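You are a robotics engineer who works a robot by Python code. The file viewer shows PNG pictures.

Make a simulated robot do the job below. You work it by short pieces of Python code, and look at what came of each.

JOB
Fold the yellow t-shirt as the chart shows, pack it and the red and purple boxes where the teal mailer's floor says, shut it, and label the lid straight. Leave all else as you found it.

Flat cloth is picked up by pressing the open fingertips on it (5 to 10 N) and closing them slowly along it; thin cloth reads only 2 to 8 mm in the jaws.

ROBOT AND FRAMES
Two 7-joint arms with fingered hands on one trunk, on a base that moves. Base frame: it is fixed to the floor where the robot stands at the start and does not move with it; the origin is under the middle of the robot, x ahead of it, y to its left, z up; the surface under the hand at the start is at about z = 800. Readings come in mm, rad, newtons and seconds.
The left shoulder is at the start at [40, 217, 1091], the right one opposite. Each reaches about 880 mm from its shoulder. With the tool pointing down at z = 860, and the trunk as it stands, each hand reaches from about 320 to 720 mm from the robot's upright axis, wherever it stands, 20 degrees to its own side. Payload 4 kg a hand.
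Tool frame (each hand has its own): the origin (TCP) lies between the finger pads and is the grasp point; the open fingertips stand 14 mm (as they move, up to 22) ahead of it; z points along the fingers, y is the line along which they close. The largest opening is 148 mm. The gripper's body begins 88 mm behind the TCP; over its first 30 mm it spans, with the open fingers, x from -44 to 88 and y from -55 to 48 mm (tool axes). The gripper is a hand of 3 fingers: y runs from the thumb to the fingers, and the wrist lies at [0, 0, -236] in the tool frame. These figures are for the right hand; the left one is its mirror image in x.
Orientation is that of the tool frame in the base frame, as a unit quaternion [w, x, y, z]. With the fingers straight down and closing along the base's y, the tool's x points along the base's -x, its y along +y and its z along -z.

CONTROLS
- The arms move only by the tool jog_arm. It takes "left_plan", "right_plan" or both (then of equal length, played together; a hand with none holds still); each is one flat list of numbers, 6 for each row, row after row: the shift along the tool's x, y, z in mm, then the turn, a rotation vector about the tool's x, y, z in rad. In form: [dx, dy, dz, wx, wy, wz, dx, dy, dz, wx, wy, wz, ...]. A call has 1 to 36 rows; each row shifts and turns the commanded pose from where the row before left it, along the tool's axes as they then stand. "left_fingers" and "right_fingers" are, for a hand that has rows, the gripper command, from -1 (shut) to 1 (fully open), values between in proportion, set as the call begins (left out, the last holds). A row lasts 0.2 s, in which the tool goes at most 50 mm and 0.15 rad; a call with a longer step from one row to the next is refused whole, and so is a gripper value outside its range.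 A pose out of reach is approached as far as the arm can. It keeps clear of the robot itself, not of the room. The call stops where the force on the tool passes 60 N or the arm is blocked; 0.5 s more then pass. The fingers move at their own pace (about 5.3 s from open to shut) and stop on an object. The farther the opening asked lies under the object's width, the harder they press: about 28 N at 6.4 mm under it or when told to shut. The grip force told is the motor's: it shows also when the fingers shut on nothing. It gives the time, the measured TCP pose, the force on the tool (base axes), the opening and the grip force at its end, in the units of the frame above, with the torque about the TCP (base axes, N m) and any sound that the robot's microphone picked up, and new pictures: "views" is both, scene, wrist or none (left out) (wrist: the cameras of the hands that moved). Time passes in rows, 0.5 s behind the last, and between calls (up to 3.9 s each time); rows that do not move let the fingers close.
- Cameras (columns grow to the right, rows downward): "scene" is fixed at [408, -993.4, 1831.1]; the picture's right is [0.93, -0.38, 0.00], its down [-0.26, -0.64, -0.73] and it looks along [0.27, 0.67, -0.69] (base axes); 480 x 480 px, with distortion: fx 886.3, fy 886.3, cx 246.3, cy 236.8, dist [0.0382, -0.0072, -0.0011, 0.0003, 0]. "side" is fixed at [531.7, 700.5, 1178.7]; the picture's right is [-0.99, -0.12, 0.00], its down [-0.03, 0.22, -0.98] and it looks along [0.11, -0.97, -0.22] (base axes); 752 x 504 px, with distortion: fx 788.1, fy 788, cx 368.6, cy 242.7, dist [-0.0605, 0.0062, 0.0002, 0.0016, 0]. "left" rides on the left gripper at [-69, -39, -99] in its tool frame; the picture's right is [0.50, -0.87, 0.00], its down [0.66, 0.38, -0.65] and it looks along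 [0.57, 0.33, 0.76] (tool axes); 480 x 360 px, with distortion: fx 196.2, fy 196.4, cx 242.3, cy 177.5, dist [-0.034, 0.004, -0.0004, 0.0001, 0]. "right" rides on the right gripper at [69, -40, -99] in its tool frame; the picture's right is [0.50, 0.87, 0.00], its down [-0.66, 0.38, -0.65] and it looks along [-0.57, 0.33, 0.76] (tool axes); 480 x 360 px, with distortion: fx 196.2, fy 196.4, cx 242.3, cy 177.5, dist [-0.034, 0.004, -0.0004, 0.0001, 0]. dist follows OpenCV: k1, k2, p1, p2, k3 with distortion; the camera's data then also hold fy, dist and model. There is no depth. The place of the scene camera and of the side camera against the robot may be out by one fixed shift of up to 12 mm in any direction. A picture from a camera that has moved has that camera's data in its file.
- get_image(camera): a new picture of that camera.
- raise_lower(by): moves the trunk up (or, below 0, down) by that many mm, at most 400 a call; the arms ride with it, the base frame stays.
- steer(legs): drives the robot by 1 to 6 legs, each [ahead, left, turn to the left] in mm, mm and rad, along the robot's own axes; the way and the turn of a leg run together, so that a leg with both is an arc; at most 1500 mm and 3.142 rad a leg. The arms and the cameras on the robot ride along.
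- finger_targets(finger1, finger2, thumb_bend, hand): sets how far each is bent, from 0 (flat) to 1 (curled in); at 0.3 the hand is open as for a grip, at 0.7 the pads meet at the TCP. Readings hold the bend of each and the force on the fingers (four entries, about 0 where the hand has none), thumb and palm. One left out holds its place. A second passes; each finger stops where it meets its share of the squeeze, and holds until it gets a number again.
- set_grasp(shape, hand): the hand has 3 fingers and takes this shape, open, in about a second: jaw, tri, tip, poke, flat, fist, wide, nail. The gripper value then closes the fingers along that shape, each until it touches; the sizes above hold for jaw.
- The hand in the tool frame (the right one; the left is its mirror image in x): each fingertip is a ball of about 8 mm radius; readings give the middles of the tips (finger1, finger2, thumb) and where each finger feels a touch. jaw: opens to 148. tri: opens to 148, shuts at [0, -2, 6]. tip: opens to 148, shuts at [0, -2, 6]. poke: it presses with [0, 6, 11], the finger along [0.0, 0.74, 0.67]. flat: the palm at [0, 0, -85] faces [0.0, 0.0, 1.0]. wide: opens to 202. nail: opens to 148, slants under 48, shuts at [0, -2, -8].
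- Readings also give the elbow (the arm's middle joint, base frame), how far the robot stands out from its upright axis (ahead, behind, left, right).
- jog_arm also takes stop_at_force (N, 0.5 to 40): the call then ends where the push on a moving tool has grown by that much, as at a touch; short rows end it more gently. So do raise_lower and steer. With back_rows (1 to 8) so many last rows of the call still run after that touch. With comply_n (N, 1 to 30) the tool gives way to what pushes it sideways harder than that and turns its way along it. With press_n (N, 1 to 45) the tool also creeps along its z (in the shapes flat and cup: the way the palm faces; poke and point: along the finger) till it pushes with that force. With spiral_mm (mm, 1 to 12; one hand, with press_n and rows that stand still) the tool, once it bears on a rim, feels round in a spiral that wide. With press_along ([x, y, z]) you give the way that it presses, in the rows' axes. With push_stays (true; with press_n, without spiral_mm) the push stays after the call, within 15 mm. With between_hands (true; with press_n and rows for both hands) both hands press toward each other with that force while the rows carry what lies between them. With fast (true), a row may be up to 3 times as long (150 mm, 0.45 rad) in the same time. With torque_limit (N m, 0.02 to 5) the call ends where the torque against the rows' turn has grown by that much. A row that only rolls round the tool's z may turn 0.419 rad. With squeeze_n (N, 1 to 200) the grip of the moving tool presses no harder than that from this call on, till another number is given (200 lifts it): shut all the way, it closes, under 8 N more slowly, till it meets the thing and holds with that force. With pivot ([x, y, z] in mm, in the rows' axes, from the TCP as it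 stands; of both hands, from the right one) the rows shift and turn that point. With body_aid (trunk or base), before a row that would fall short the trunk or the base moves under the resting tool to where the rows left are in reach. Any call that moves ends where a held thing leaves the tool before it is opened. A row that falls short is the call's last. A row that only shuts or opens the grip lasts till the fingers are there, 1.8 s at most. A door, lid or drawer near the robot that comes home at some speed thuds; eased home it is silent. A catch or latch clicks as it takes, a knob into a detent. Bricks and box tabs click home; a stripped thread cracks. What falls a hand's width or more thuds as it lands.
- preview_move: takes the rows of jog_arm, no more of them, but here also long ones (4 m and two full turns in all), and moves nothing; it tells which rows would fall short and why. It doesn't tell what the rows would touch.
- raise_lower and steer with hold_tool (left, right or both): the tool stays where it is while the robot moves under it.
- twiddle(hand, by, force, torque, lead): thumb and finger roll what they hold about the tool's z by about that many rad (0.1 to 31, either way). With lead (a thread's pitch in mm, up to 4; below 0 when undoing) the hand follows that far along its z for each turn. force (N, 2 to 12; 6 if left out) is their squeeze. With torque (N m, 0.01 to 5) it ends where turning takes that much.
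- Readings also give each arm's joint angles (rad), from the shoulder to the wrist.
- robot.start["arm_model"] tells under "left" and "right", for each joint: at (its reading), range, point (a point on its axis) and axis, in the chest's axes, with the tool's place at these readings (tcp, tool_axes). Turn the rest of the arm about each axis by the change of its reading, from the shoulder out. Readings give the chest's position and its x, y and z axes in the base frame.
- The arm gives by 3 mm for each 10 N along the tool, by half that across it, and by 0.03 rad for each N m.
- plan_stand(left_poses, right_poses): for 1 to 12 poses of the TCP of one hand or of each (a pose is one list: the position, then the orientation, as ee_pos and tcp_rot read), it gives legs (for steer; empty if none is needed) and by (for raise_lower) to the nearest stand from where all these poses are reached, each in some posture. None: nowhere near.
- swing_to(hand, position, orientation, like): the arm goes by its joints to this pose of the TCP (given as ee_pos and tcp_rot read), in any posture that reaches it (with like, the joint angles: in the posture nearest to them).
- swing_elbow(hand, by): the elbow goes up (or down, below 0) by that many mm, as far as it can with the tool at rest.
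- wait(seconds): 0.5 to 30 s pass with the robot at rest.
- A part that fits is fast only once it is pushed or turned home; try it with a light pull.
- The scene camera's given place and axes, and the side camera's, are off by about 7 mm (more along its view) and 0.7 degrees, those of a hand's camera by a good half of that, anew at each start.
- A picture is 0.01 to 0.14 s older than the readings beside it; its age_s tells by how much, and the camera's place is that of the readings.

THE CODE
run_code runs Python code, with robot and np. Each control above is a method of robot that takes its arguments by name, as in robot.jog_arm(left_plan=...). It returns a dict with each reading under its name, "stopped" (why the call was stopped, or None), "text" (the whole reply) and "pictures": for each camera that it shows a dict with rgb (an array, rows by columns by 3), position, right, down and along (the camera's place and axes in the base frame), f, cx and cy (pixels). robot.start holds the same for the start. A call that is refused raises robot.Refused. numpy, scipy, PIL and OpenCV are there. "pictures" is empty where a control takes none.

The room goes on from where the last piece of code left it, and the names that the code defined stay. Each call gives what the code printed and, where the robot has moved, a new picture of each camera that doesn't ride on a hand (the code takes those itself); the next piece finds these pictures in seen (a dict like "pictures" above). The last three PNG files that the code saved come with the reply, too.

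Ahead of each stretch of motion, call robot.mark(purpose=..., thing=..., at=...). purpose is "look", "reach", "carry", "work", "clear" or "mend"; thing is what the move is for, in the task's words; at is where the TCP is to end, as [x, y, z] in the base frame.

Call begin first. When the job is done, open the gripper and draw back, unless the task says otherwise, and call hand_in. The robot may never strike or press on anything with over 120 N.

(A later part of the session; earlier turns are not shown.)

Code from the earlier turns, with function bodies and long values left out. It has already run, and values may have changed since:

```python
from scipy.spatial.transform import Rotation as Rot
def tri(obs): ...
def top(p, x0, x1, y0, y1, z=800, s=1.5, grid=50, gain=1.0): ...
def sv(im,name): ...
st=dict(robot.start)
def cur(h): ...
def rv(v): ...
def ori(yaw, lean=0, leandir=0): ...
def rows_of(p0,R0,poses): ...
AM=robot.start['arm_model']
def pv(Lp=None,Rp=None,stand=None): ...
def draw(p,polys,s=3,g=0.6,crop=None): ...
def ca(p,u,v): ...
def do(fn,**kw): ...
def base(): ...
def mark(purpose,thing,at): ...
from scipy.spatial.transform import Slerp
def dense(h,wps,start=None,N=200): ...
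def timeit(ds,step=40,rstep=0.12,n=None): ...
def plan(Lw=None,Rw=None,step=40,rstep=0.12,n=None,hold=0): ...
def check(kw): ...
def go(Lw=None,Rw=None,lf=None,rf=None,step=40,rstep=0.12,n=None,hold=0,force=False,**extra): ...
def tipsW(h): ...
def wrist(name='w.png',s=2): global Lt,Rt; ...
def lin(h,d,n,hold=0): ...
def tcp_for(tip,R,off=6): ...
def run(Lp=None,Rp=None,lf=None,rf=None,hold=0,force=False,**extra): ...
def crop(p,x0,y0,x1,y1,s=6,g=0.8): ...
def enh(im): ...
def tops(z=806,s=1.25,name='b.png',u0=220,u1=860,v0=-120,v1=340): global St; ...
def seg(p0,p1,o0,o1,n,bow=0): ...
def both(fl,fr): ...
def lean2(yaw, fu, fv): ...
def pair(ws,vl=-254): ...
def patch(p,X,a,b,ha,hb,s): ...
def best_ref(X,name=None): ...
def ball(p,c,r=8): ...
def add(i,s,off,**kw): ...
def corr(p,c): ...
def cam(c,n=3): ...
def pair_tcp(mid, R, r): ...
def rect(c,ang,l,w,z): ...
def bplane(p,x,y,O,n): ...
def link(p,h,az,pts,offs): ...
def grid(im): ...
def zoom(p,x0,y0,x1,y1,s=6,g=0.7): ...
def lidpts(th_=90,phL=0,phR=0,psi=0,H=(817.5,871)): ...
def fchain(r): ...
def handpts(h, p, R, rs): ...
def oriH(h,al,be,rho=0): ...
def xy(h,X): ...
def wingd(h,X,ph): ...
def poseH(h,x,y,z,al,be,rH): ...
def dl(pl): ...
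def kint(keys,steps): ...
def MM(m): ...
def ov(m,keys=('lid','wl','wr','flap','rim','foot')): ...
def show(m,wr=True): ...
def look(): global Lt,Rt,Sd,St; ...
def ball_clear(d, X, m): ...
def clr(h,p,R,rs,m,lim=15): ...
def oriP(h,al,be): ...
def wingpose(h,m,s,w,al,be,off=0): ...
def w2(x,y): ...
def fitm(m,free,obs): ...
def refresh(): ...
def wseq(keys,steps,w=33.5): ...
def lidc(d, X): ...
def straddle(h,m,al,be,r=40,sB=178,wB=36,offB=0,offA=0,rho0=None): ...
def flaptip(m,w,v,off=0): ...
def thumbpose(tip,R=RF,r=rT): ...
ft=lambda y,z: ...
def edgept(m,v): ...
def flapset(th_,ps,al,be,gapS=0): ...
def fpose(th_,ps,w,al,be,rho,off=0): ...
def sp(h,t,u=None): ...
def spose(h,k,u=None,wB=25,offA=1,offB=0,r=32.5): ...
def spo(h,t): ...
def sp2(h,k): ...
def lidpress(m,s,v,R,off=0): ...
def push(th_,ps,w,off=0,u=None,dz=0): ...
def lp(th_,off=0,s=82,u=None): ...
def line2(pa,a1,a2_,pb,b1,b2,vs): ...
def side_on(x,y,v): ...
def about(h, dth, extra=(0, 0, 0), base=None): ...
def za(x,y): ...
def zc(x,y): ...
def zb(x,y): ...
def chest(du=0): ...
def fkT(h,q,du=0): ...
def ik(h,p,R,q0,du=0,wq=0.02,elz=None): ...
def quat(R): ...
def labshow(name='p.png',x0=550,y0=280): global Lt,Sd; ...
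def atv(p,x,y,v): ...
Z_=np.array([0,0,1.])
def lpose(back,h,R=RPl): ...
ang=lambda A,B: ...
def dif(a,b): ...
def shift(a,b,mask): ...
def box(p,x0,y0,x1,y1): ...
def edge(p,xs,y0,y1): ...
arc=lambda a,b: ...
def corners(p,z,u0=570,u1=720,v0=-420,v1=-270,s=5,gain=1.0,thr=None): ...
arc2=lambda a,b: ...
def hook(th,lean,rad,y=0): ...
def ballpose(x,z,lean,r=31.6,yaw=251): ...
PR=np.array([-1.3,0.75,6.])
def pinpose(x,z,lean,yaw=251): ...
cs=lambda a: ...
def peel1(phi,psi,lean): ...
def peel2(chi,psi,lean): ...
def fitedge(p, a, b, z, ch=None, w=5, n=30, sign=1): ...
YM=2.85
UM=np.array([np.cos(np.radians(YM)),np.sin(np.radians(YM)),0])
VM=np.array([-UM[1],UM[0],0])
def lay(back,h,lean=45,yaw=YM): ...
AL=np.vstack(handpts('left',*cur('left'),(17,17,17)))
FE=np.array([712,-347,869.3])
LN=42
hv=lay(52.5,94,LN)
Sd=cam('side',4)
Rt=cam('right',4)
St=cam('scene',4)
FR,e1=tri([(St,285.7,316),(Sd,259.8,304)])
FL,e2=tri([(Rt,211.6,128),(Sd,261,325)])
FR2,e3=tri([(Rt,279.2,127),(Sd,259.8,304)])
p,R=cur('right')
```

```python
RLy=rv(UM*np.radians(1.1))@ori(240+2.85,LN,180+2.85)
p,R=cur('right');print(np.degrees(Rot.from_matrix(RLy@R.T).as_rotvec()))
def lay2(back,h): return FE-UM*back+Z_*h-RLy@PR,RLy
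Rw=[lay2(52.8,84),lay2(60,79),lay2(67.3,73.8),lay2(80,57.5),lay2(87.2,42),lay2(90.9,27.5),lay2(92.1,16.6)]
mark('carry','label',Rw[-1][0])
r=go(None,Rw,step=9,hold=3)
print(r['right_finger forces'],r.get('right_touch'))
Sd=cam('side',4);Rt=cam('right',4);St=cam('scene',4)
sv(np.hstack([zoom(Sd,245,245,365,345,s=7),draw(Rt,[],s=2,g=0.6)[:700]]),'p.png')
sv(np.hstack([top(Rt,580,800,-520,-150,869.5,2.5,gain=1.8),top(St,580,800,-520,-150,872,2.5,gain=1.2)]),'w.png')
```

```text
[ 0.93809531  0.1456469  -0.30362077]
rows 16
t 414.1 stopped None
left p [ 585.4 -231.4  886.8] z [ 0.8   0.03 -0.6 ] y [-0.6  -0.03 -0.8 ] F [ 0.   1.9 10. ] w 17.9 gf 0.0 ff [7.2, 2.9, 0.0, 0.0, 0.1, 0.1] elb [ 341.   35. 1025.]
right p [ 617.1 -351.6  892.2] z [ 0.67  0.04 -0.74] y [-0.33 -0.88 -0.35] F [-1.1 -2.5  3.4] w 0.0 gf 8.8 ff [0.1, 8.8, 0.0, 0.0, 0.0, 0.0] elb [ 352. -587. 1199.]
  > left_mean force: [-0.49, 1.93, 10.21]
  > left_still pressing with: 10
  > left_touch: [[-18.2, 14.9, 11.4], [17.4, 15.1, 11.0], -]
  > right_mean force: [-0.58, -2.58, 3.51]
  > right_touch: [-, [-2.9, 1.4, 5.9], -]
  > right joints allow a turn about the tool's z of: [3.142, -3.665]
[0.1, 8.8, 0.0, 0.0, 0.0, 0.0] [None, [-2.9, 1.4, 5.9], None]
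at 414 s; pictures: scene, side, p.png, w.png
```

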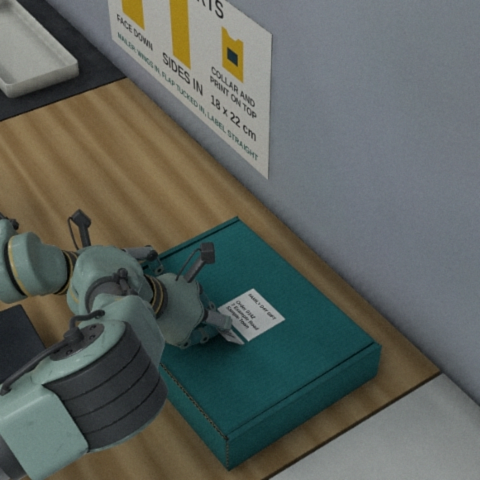

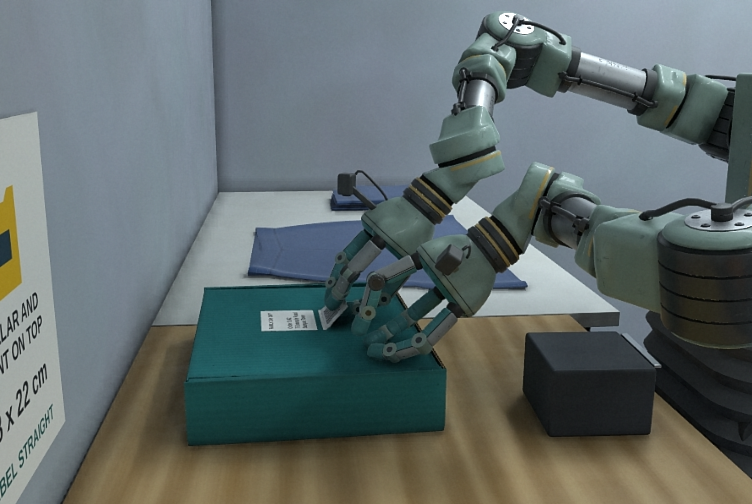

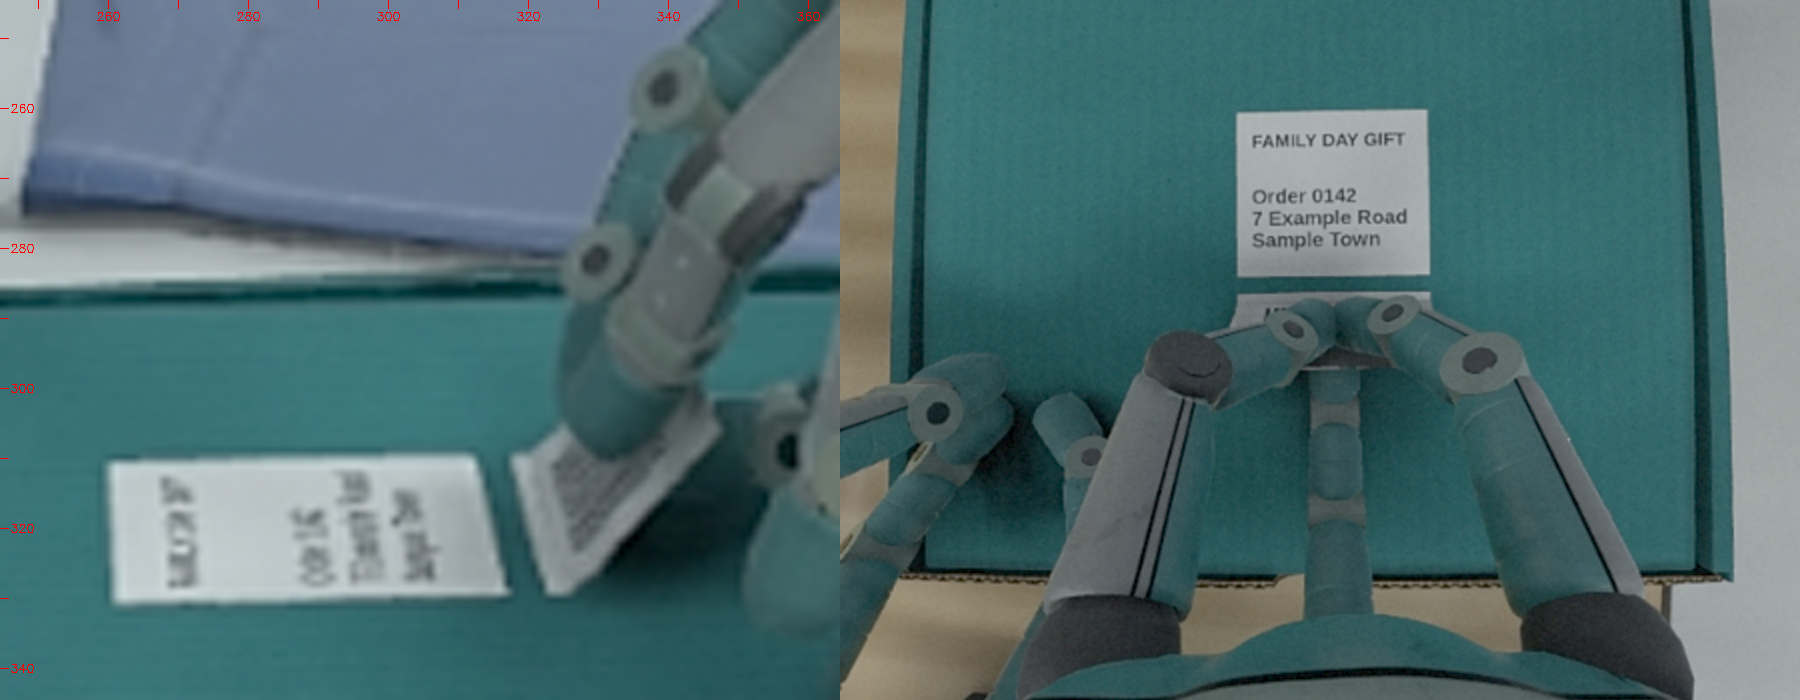

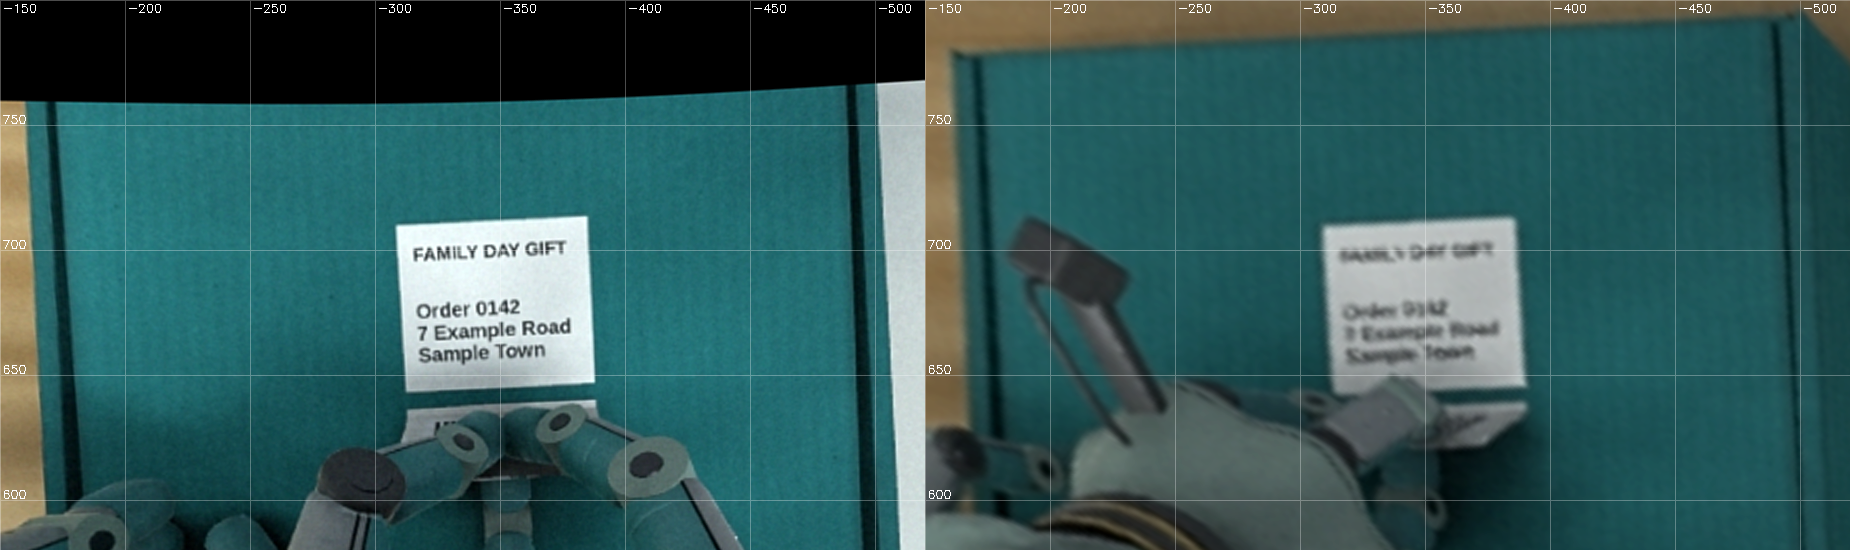

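```python
print('far edge',fitedge(Rt,(290,55),(202,56.5),869.5,w=3),'left',fitedge(Rt,(199,134),(198.5,60),869.5,w=3),'right',fitedge(Rt,(295,134),(293.7,58),869.5,w=3),'wall',fitedge(Rt,(446,280),(436,10),872,w=4))
p,R=cur('right')
mark('work','label',p+[0,0,3])
r=run(None,[(p+[0,0,k],R) for k in (1,2.2,3.2)],hold=3)
print(r['right_finger forces'],r.get('right_touch'))
Sd3=Sd;Sd=cam('side',4)
sv(np.vstack([zoom(Sd3,250,290,360,340,s=10),zoom(Sd,250,290,360,340,s=10)]),'w.png')
```

```text
far edge (array([ 712. , -347. ,  869.5]), 92.76, 0.05) left (array([ 676.3, -310.2,  869.5]), 3.57, 0.07) right (array([ 679.8, -386.4,  869.5]), 2.81, 0.06) wall (array([ 646.4, -504.1,  872. ]), 2.96, 0.11)
t 415.4 stopped None
left p [ 585.6 -231.2  886.6] z [ 0.8   0.03 -0.6 ] y [-0.6  -0.03 -0.8 ] F [ 0.3  1.8 10.5] w 19.0 gf 0.1 ff [6.9, 3.3, 0.1, 0.0, 0.0, 0.0] elb [ 341.   35. 1025.]
right p [ 617.3 -351.9  894.2] z [ 0.67  0.05 -0.74] y [-0.33 -0.88 -0.35] F [-0.7 -1.2  3. ] w 0.0 gf 8.4 ff [0.0, 8.8, 0.0, 0.1, 0.0, 0.0] elb [ 352. -588. 1201.]
  > left_mean force: [-0.25, 1.88, 10.14]
  > left_still pressing with: 10
  > left_touch: [[-16.4, 15.3, 11.2], [18.2, 15.8, 11.3], -]
  > right_mean force: [-0.39, -1.62, 2.75]
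  > right_touch: [-, [-3.8, 0.8, 6.5], -]
  > right joints allow a turn about the tool's z of: [3.142, -3.665]
[0.0, 8.8, 0.0, 0.1, 0.0, 0.0] [None, [-3.8, 0.8, 6.5], None]
at 415 s; pictures: scene, side, w.png
```

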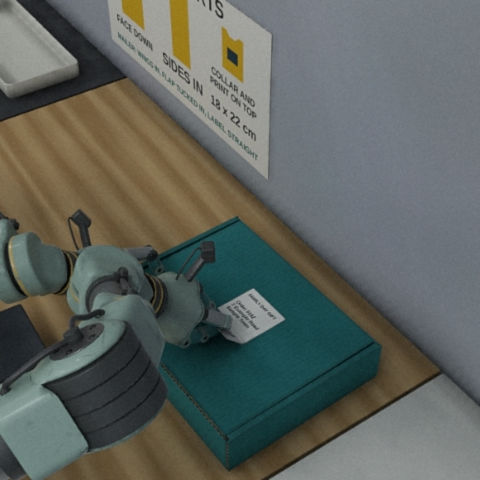

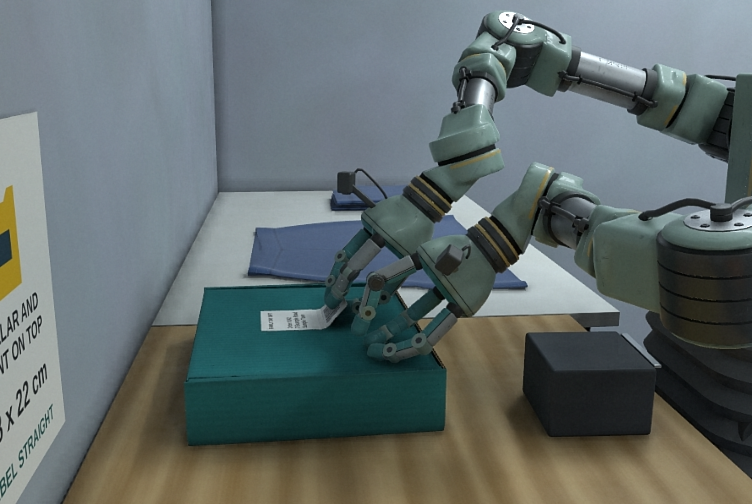

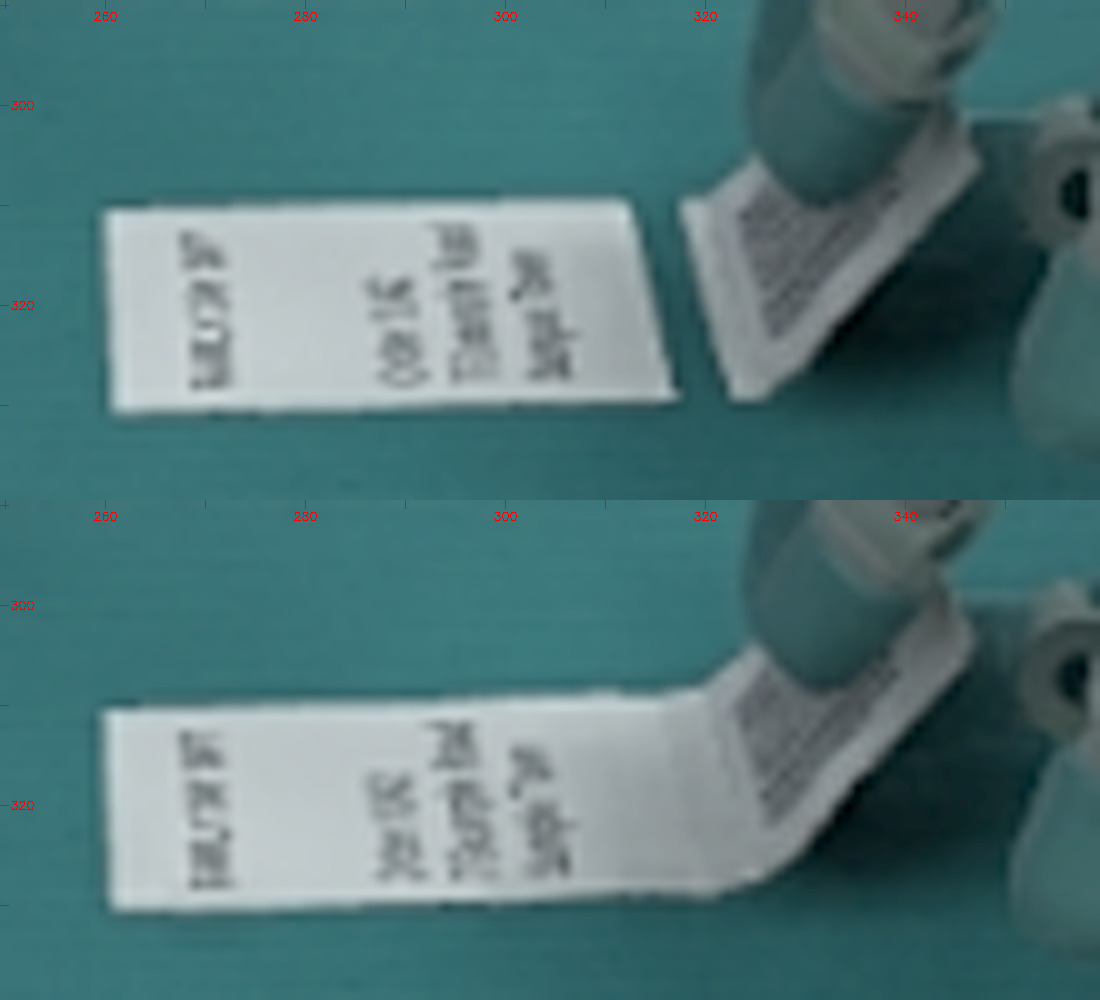

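```python
SHL=np.array([base()[0][0]+40,base()[0][1]+217,1090])
pR,RR_=lay2(92.1,16.6)
B=np.vstack(handpts('right',pR,RR_,(14,14,14)));B=np.vstack([B,np.r_[pR-RR_[:,2]*200,42],np.r_[pR-RR_[:,2]*245,50]])
res=[]
for yaw in range(100,135,5):
  for lean in (40,46,52,58):
    Rl=ori(yaw,lean,yaw)
    for r_ in (17.3,22,27):
      for s_ in (20,26,32,38):
        for w_ in (0,8,16,22):
            C=FE-UM*s_+VM*w_;C[2]=878.5
            pl=C-Rl@np.array([0,r_/2,6]);tips=[pl+Rl@np.array([sx*0.866*r_,r_/2,6]) for sx in(-1,1)]
            ss=[(FE-t)@UM for t in tips];ww=[(t-FE)@VM for t in tips]
            if min(ss)<7 or max(ss)>68 or max(np.abs(ww))>31: continue
            wr=np.linalg.norm(pl-236*Rl[:,2]-SHL)
            if wr>636: continue
            A=np.vstack(handpts('left',pl,Rl,(r_,)*3))
            D=(np.linalg.norm(A[:,None,:3]-B[None,:,:3],axis=2)-A[:,None,3]-B[None,:,3]).min()
            res.append((round(D,1),yaw,lean,r_,s_,w_,round(wr),np.round(ss),np.round(ww),round((A[3:,2]-A[3:,3]).min(),1)))
res.sort(key=lambda x:-x[0])
for r_ in (17.3,22,27):
    for x in [y for y in res if y[3]==r_][:6]: print(x)
print(st['left_joint angles'],AM['left']['range'])
```

```text
(np.float64(18.6), 105, 58, 17.3, 26, 22, 632, array([11., 41.]), array([25., 19.]), np.float64(869.2))
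(np.float64(17.1), 105, 52, 17.3, 26, 22, 635, array([11., 41.]), array([25., 19.]), np.float64(869.2))
(np.float64(15.0), 110, 58, 17.3, 26, 22, 616, array([12., 40.]), array([26., 18.]), np.float64(869.2))
(np.float64(14.8), 105, 58, 17.3, 32, 22, 627, array([17., 47.]), array([25., 19.]), np.float64(869.2))
(np.float64(14.3), 105, 58, 17.3, 26, 16, 633, array([11., 41.]), array([19., 13.]), np.float64(869.2))
(np.float64(13.6), 105, 52, 17.3, 32, 22, 629, array([17., 47.]), array([25., 19.]), np.float64(869.2))
(np.float64(16.3), 105, 58, 22, 26, 22, 633, array([ 7., 45.]), array([26., 18.]), np.float64(869.2))
(np.float64(15.0), 105, 52, 22, 26, 22, 636, array([ 7., 45.]), array([26., 18.]), np.float64(869.2))
(np.float64(12.8), 110, 58, 22, 26, 22, 617, array([ 8., 44.]), array([28., 16.]), np.float64(869.2))
(np.float64(12.3), 105, 58, 22, 32, 22, 627, array([13., 51.]), array([26., 18.]), np.float64(869.2))
(np.float64(12.0), 105, 58, 22, 26, 16, 633, array([ 7., 45.]), array([20., 12.]), np.float64(869.2))
(np.float64(11.3), 105, 52, 22, 32, 22, 630, array([13., 51.]), array([26., 18.]), np.float64(869.2))
(np.float64(9.4), 105, 58, 27, 32, 22, 627, array([ 9., 55.]), array([27., 17.]), np.float64(869.2))
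(np.float64(8.6), 105, 52, 27, 32, 22, 630, array([ 9., 55.]), array([27., 17.]), np.float64(869.2))
(np.float64(7.3), 105, 46, 27, 32, 22, 635, array([ 9., 55.]), array([27., 17.]), np.float64(869.2))
(np.float64(6.7), 110, 58, 27, 32, 22, 611, array([10., 54.]), array([29., 15.]), np.float64(869.2))
(np.float64(5.5), 105, 58, 27, 38, 22, 621, array([15., 61.]), array([27., 17.]), np.float64(869.2))
(np.float64(5.4), 105, 58, 27, 32, 16, 628, array([ 9., 55.]), array([21., 11.]), np.float64(869.2))
[1.374, 0.457, -1.508, 1.953, 1.084, -1.899, -1.019] [[-1.15192, 2.96706], [-0.40143, 2.56563], [-2.56563, 2.56563], [0.03491, 2.51327], [-2.86234, 2.86234], [-2.86234, 2.86234], [-3.00197, 3.00197]]
at 415 s; pictures: none, as the robot has not moved
```

```python
RL2=ori(105,54,105);r_=22
C=FE-UM*31+VM*21;C[2]=882.5
pl=C-RL2@np.array([0,r_/2,6])
p,R=cur('left')
sl=Slerp([0,1],Rot.from_matrix([R,RL2]))
Lw=[(p+[3,2,12],R),(np.array([640,-240,912.]),sl(0.45).as_matrix()),(np.array([676,-285,912.]),sl(0.85).as_matrix()),(pl+[0,3,10],RL2),(pl,RL2)]
Lp=timeit([dense('left',Lw)],24,0.13,None)[0]
for a,Ra in Lp:
    A=np.vstack(handpts('left',a,Ra,(r_,)*3))
    print(a.round(),(np.linalg.norm(A[:,None,:3]-B[None,:,:3],axis=2)-A[:,None,3]-B[None,:,3]).min().round(),(A[:,2]-A[:,3]).min().round(1))
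pv(Lp,None)
q=np.array(st['left_joint angles'])
for a,Ra in Lp[::3]+[Lp[-1]]:
    q,e,er,el=ik('left',a,Ra,q);print(q.round(2),round(e,1),round(er,3),el.round())
```

```text
[ 587. -229.  894.] 24.0 872.4
[ 591. -229.  900.] 30.0 878.6
[ 599. -231.  904.] 39.0 882.1
[ 612. -233.  907.] 47.0 885.6
[ 625. -236.  910.] 43.0 888.5
[ 637. -239.  912.] 42.0 890.1
[ 647. -244.  912.] 41.0 890.2
[ 657. -254.  912.] 38.0 890.2
[ 667. -265.  912.] 34.0 890.2
[ 674. -278.  912.] 31.0 890.2
[ 677. -292.  912.] 25.0 890.0
[ 680. -315.  909.] 13.0 886.9
[ 680. -327.  903.] 10.0 880.9
[ 680. -329.  895.] 10.0 873.2
['every row is in reach']
[ 1.38  0.46 -1.5   1.93  1.09 -1.88 -1.04] 0.0 0.0 [ 341.   36. 1028.]
[ 1.4   0.58 -1.46  1.88  1.   -1.37 -1.59] 0.0 0.0 [ 324.   77. 1037.]
[ 1.39  0.61 -1.4   1.61  1.28 -0.91 -2.42] 0.0 0.0 [ 319.   86. 1036.]
[ 1.14  0.37 -0.82  1.37  1.57 -1.32 -2.99] 22.2 0.096 [331.  14. 963.]
[ 1.1  -0.34  0.53  1.25  1.57 -2.85 -2.99] 88.0 0.086 [ 330. -205.  955.]
[ 1.09 -0.34  0.53  1.26  1.58 -2.85 -2.99] 90.9 0.09 [ 328. -206.  951.]
at 415 s; pictures: scene, side
```

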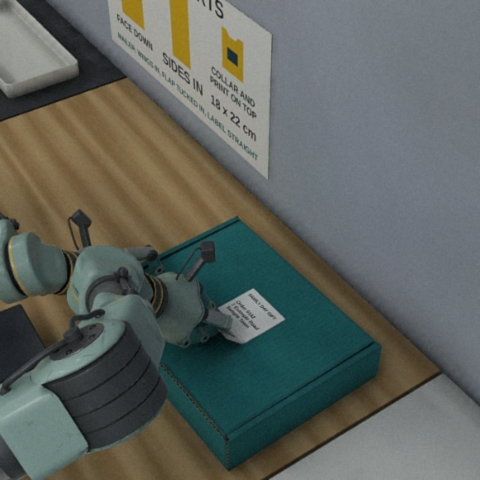

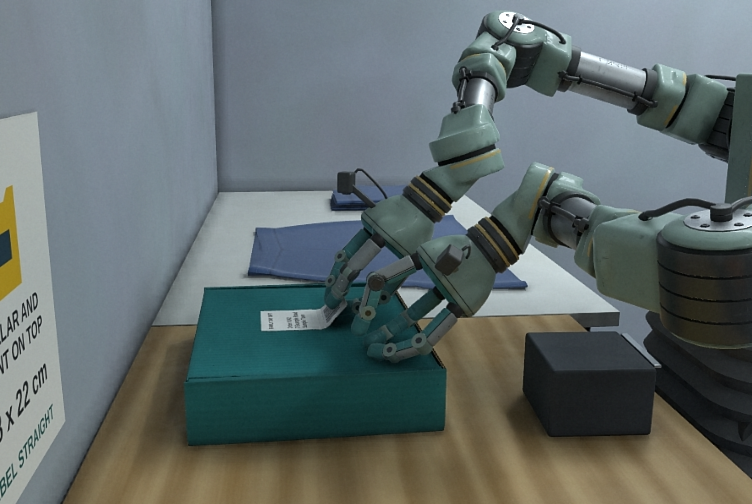

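```python
rr_=robot.preview_move(left_plan=rows_of(*cur('left'),Lp));print(rr_['text'][:900])
rng=np.random.default_rng(0);sols=[]
rg=np.array(AM['left']['range'])
for i in range(60):
    q0=rg[:,0]+(rg[:,1]-rg[:,0])*rng.random(7)
    q,e,er,el=ik('left',pl,RL2,q0,wq=0.002)
    if e<1 and er<0.01: sols.append((q.round(2),el.round()))
sols=[s_ for s_ in sols if s_[0][0]>0.3]
sols.sort(key=lambda s_:np.abs(s_[0]-np.array(st['left_joint angles'])).sum())
for s_ in sols[:12]: print(s_)
```

```text
every row is in reach
left fingertips at the last pose, as now bent (base frame): [[747.0, -174.0, 878.0], [720.0, -188.0, 878.0], [741.0, -194.0, 899.0]]
(array([ 1.4 ,  0.19, -1.28,  0.65,  2.41, -1.23,  2.38]), array([ 366.,  -56., 1036.]))
(array([ 1.43,  0.2 , -1.39,  0.65,  2.51, -1.19,  2.34]), array([ 367.,  -54., 1044.]))
(array([ 1.35,  0.17, -1.07,  0.65,  2.23, -1.32,  2.44]), array([ 365.,  -62., 1023.]))
(array([ 1.44,  0.2 , -1.41,  0.65,  2.53, -1.18,  2.33]), array([ 367.,  -54., 1046.]))
(array([ 1.27,  0.11, -0.72,  0.65,  1.95, -1.47,  2.51]), array([ 362.,  -78., 1003.]))
(array([ 1.48,  0.21, -1.57,  0.65, -1.08,  1.13, -1.48]), array([ 368.,  -53., 1057.]))
(array([ 1.51,  0.2 , -1.68,  0.65, -0.94,  1.1 , -1.51]), array([ 369.,  -53., 1065.]))
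(array([ 1.22,  0.02, -0.35,  0.65,  1.67, -1.64,  2.55]), array([ 359., -101.,  990.]))
(array([ 1.2 , -0.05, -0.09,  0.65,  1.47, -1.76,  2.55]), array([ 357., -120.,  986.]))
(array([ 1.2 , -0.1 ,  0.08,  0.65,  1.34, -1.82,  2.54]), array([ 356., -132.,  986.]))
(array([ 1.2 , -0.08, -0.  ,  0.65,  1.41, -1.79,  2.55]), array([ 356., -126.,  986.]))
(array([ 1.65,  0.15, -2.24,  0.65, -0.25,  1.03, -1.73]), array([ 371.,  -68., 1101.]))
at 415 s; pictures: scene, side
```

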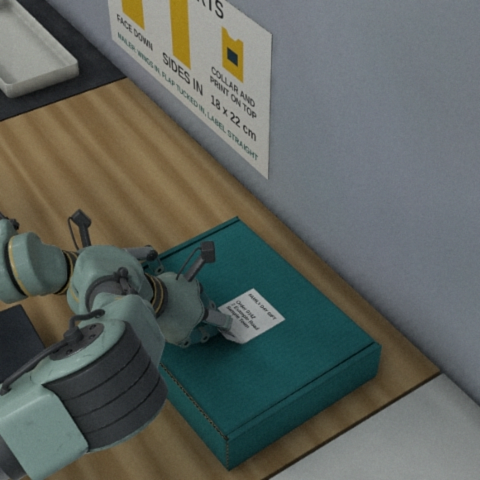

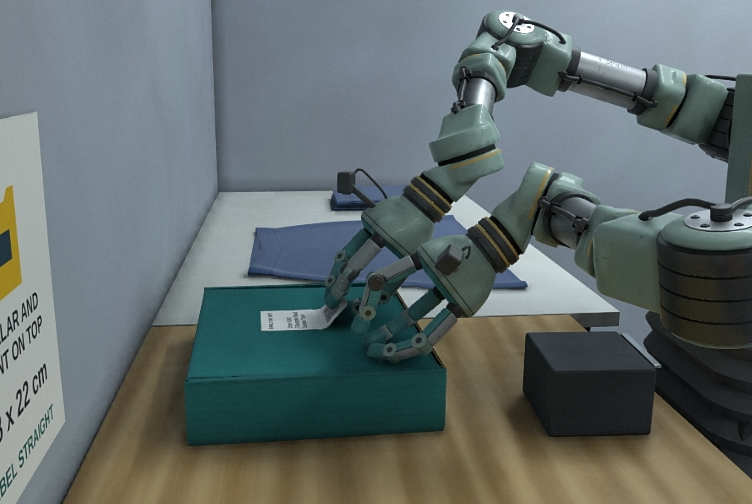

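```python
p,R=cur('left')
pw=np.array([676,-272,915.])
Lw=[(p+[3,2,14],R),(np.array([632,-236,918.]),sl(0.5).as_matrix()),(pw,RL2)]
Lp=timeit([dense('left',Lw)],24,0.12,None)[0]
for a,Ra in Lp:
    A=np.vstack(handpts('left',a,Ra,(r_,)*3))
    print(a.round(),(np.linalg.norm(A[:,None,:3]-B[None,:,:3],axis=2)-A[:,None,3]-B[None,:,3]).min().round(),(A[:,2]-A[:,3]).min().round(1),end=' | ')
mark('reach','label',pl)
r=run(Lp,None,lf=28)
print(r['left_joint angles'],r['left_elbow'])
Sd=cam('side',4);Rt=cam('right',4);Lt=cam('left',2)
sv(np.hstack([draw(Lt,[],s=2,g=0.9),draw(Rt,[],s=2,g=0.6)]),'w.png')
```

```text
[ 587. -229.  894.] 24.0 872.6 | [ 590. -229.  902.] 29.0 880.4 | [ 595. -230.  906.] 38.0 884.0 | [ 602. -231.  910.] 47.0 887.9 | [ 611. -232.  913.] 48.0 891.7 | [ 621. -234.  916.] 46.0 894.6 | [ 630. -235.  918.] 46.0 896.1 | [ 637. -238.  918.] 47.0 896.2 | [ 645. -242.  918.] 47.0 896.1 | [ 652. -248.  918.] 46.0 895.9 | [ 660. -254.  917.] 46.0 895.5 | [ 667. -262.  916.] 46.0 894.7 | [ 673. -269.  916.] 46.0 893.8 | [ 676. -272.  915.] 46.0 893.3 | t 420.8 stopped None
left p [ 676.4 -272.7  908.5] z [ 0.2  -0.78 -0.59] y [-0.17  0.57 -0.81] F [1.4 1.7 0.2] w 27.8 gf 0.1 ff [0.0, 0.0, 0.0, 0.0, 0.0, 0.0] elb [ 362.  -18. 1123.]
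right p [ 617.5 -351.8  894.6] z [ 0.67  0.05 -0.74] y [-0.33 -0.88 -0.35] F [-1.  -2.   2.7] w 0.0 gf 8.6 ff [0.0, 8.8, 0.0, 0.0, 0.0, 0.1] elb [ 350. -588. 1203.]
  > right_touch: [-, [-3.1, 1.4, 5.6], -]
  > left joints allow a turn about the tool's z of: [1.396, -4.887]
[1.716, 0.29, -2.232, 0.787, -0.283, 1.044, -1.744] [358.0, 58.0, 1123.0]
at 421 s; pictures: scene, side, w.png
```

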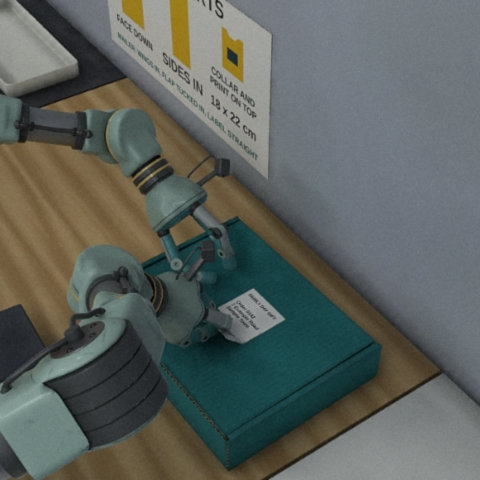

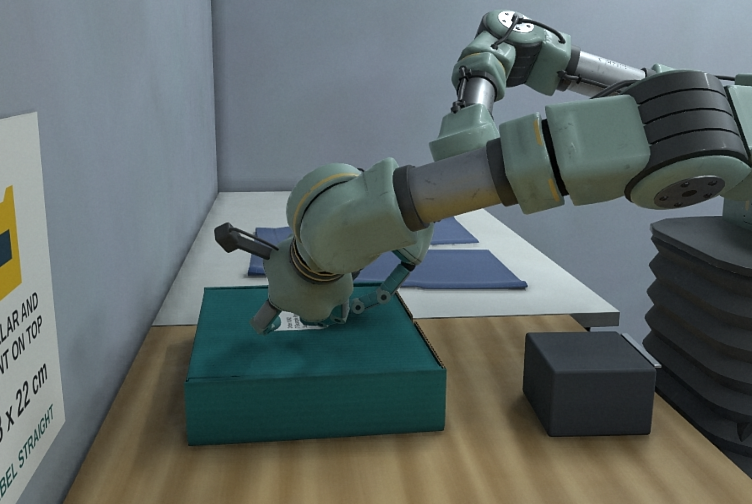

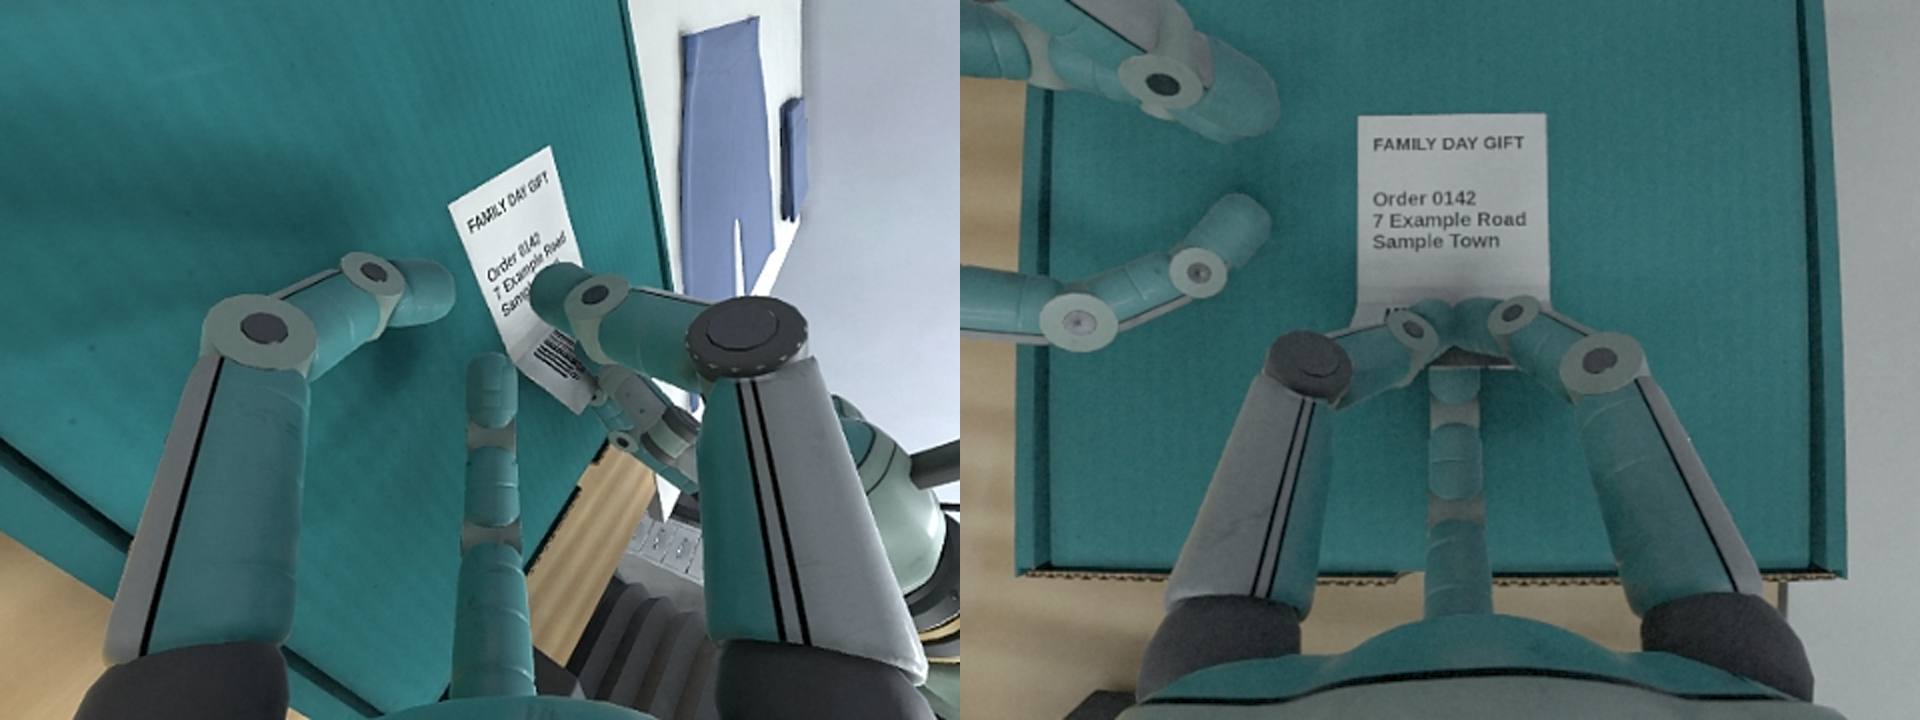

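```python
pR0,RR0=cur('right');p,R=cur('left')
mark('work','label',pl-[0,0,5])
r=go([(pl+[0,6,9],RL2),(pl,RL2)],[(pR0+[0,0,-2.2],RR0)],step=16,n=7)
p,R=cur('left')
r=do('jog_arm',left_plan=[0.]*6*7,press_n=9,press_along=[float(x) for x in R.T@np.array([0,0,-1.])],push_stays=True)
print(tipsW('left'))
Rt=cam('right',4);Lt=cam('left',2)
sv(np.hstack([draw(Lt,[],s=2,g=0.9),draw(Rt,[],s=2,g=0.6)]),'w.png')
print('far edge',fitedge(Rt,(290,56),(250,56.5),869.5,w=4),'right',fitedge(Rt,(295,134),(293.7,60),869.5,w=3))
```

```text
rows 7
t 422.7 stopped None
left p [ 680.2 -329.5  894.5] z [ 0.21 -0.78 -0.59] y [-0.15  0.57 -0.81] F [1.5 1.7 0.9] w 27.8 gf 0.1 ff [0.1, 0.1, 0.0, 0.1, 0.0, 0.1] elb [ 369.  -56. 1103.]
right p [ 617.4 -351.9  892.6] z [ 0.67  0.05 -0.74] y [-0.33 -0.88 -0.35] F [-1.  -1.8  3.3] w 0.0 gf 8.2 ff [0.0, 8.7, 0.1, 0.0, 0.1, 0.1] elb [ 350. -588. 1200.]
  > right_touch: [-, [-3.1, 1.2, 5.8], -]
  > left joints allow a turn about the tool's z of: [1.396, -4.887]
  > right joints allow a turn about the tool's z of: [3.142, -3.665]
t 424.7 stopped None
left p [ 680.7 -329.1  889. ] z [ 0.21 -0.79 -0.58] y [-0.14  0.56 -0.81] F [ 1.1  2.1 10.9] w 28.3 gf 0.1 ff [5.8, 4.4, 0.0, 0.1, 0.1, 0.0] elb [ 370.  -57. 1097.]
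right p [ 617.3 -351.8  892.6] z [ 0.67  0.04 -0.74] y [-0.33 -0.88 -0.35] F [ 0.1 -2.   1.8] w 0.0 gf 8.0 ff [0.0, 8.6, 0.0, 0.0, 0.0, 0.0] elb [ 350. -588. 1199.]
  > left_mean force: [0.66, 2.52, 6.03]
  > left_still pressing with: 9
  > left_touch: [[-20.6, 16.6, 9.8], [22.2, 15.6, 11.1], -]
  > right_mean force: [0.24, -1.8, 2.33]
  > right_touch: [-, [-2.6, 1.1, 6.3], -]
  > left joints allow a turn about the tool's z of: [1.396, -4.887]
[[ 698.07950157 -323.72680028  879.10145119]
 [ 662.37613505 -332.6483406   878.76124916]
 [ 685.10945184 -346.81831984  903.51742003]]
far edge (array([ 712.7, -366.3,  869.5]), 95.58, 0.65) right (array([ 679.2, -386.4,  869.5]), 2.83, 0.05)
at 425 s; pictures: scene, side, w.png
```

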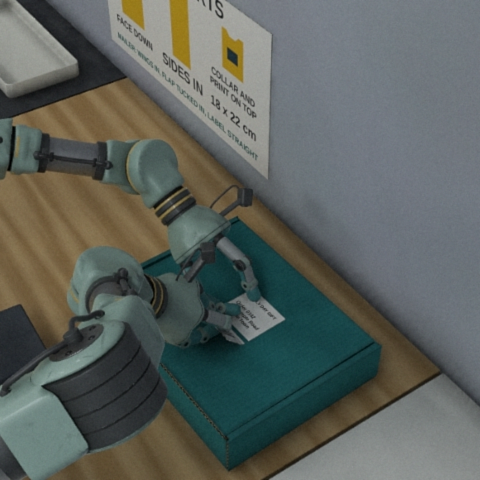

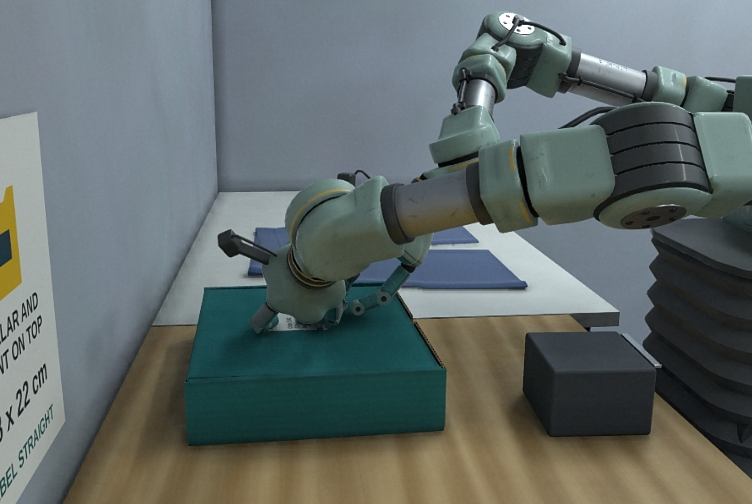

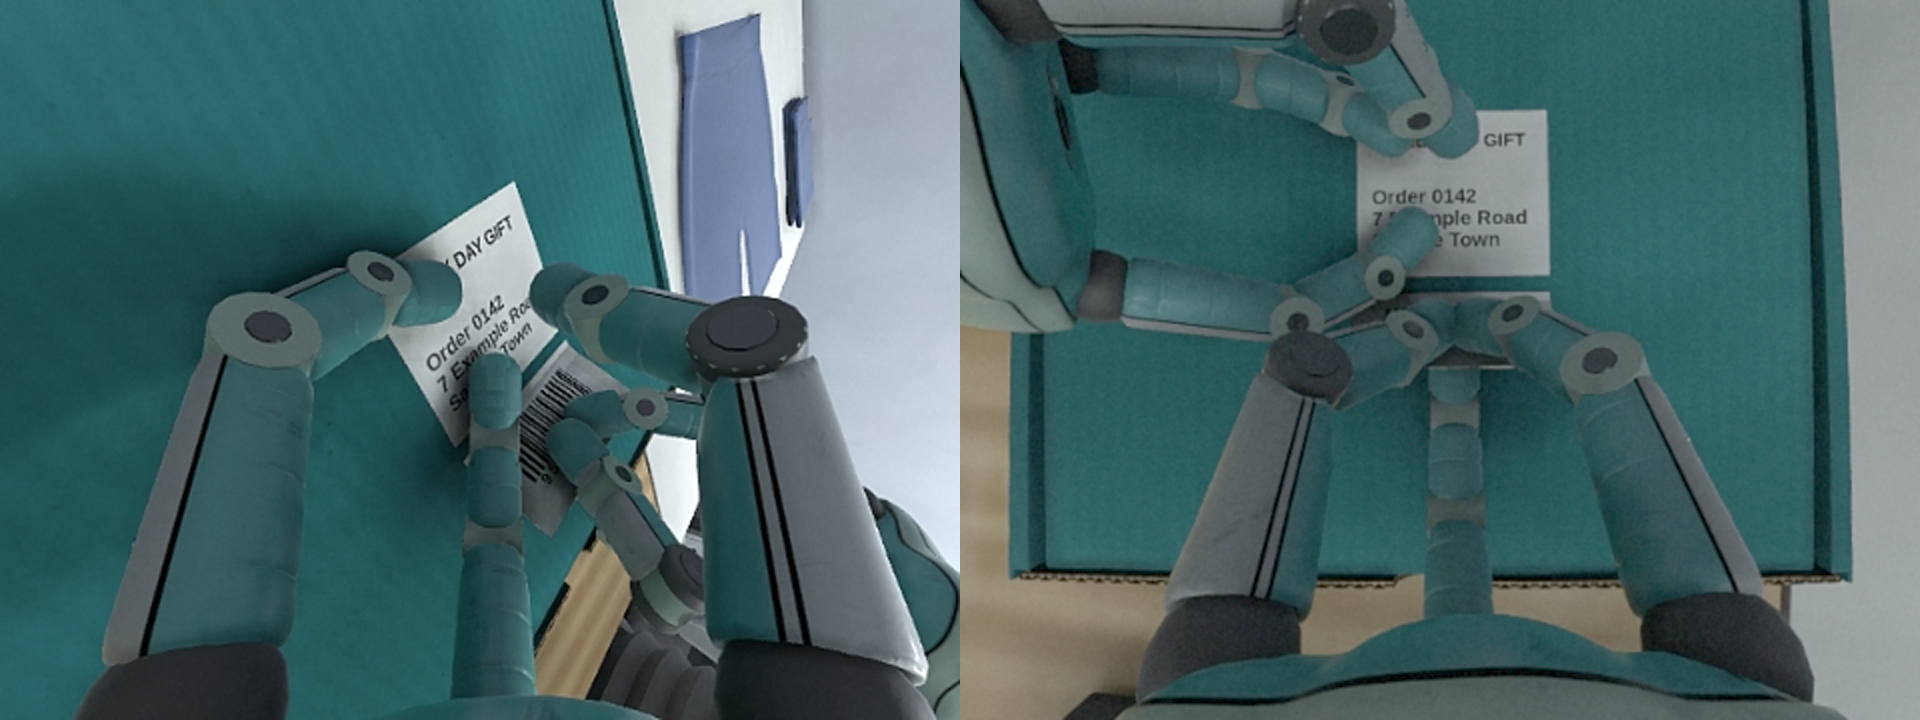

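```python
p,R=cur('right')
pe=p-UM*62+Z_*32+[0,-12,0]
mark('clear','label',pe)
Rw=[(p-UM*10+Z_*2.5,R),(p-UM*34+Z_*4,R),(p-UM*52+Z_*14+[0,-3,0],R),(pe,R)]
Rp=[(p+Z_*0.7,R),(p+Z_*1.5,R),(p+Z_*1.8,R)]+list(timeit([dense('right',Rw,start=(p+Z_*1.8,R))],12,0.12,None)[0])
r=run(None,Rp,rf=13,hold=1)
Rt=cam('right',4);Lt=cam('left',2);St=cam('scene',3)
sv(np.hstack([draw(Lt,[],s=2,g=0.9),draw(Rt,[],s=2,g=0.6)]),'w.png')
sv(np.hstack([top(Lt,560,800,-520,-150,869.5,2.5,gain=1.0),top(St,560,800,-520,-150,872,2.5,gain=1.2)]),'p.png')
```

```text
t 428.5 stopped None
left p [ 680.6 -329.8  891. ] z [ 0.21 -0.79 -0.58] y [-0.14  0.56 -0.81] F [0.8 1.8 8. ] w 28.6 gf 0.1 ff [6.2, 1.6, 0.1, 0.0, 0.0, 0.0] elb [ 370.  -57. 1098.]
right p [ 555.2 -366.7  924.7] z [ 0.67  0.04 -0.74] y [-0.33 -0.88 -0.35] F [-0.4 -2.   2.6] w 13.0 gf 0.1 ff [0.0, 0.0, 0.0, 0.0, 0.1, 0.0] elb [ 331. -614. 1237.]
  > left_still pressing with: 9
  > left_touch: [[-21.8, 18.6, 11.0], [23.6, 18.8, 11.3], -]
  > right joints allow a turn about the tool's z of: [3.142, -3.84]
at 429 s; pictures: scene, side, w.png, p.png
```

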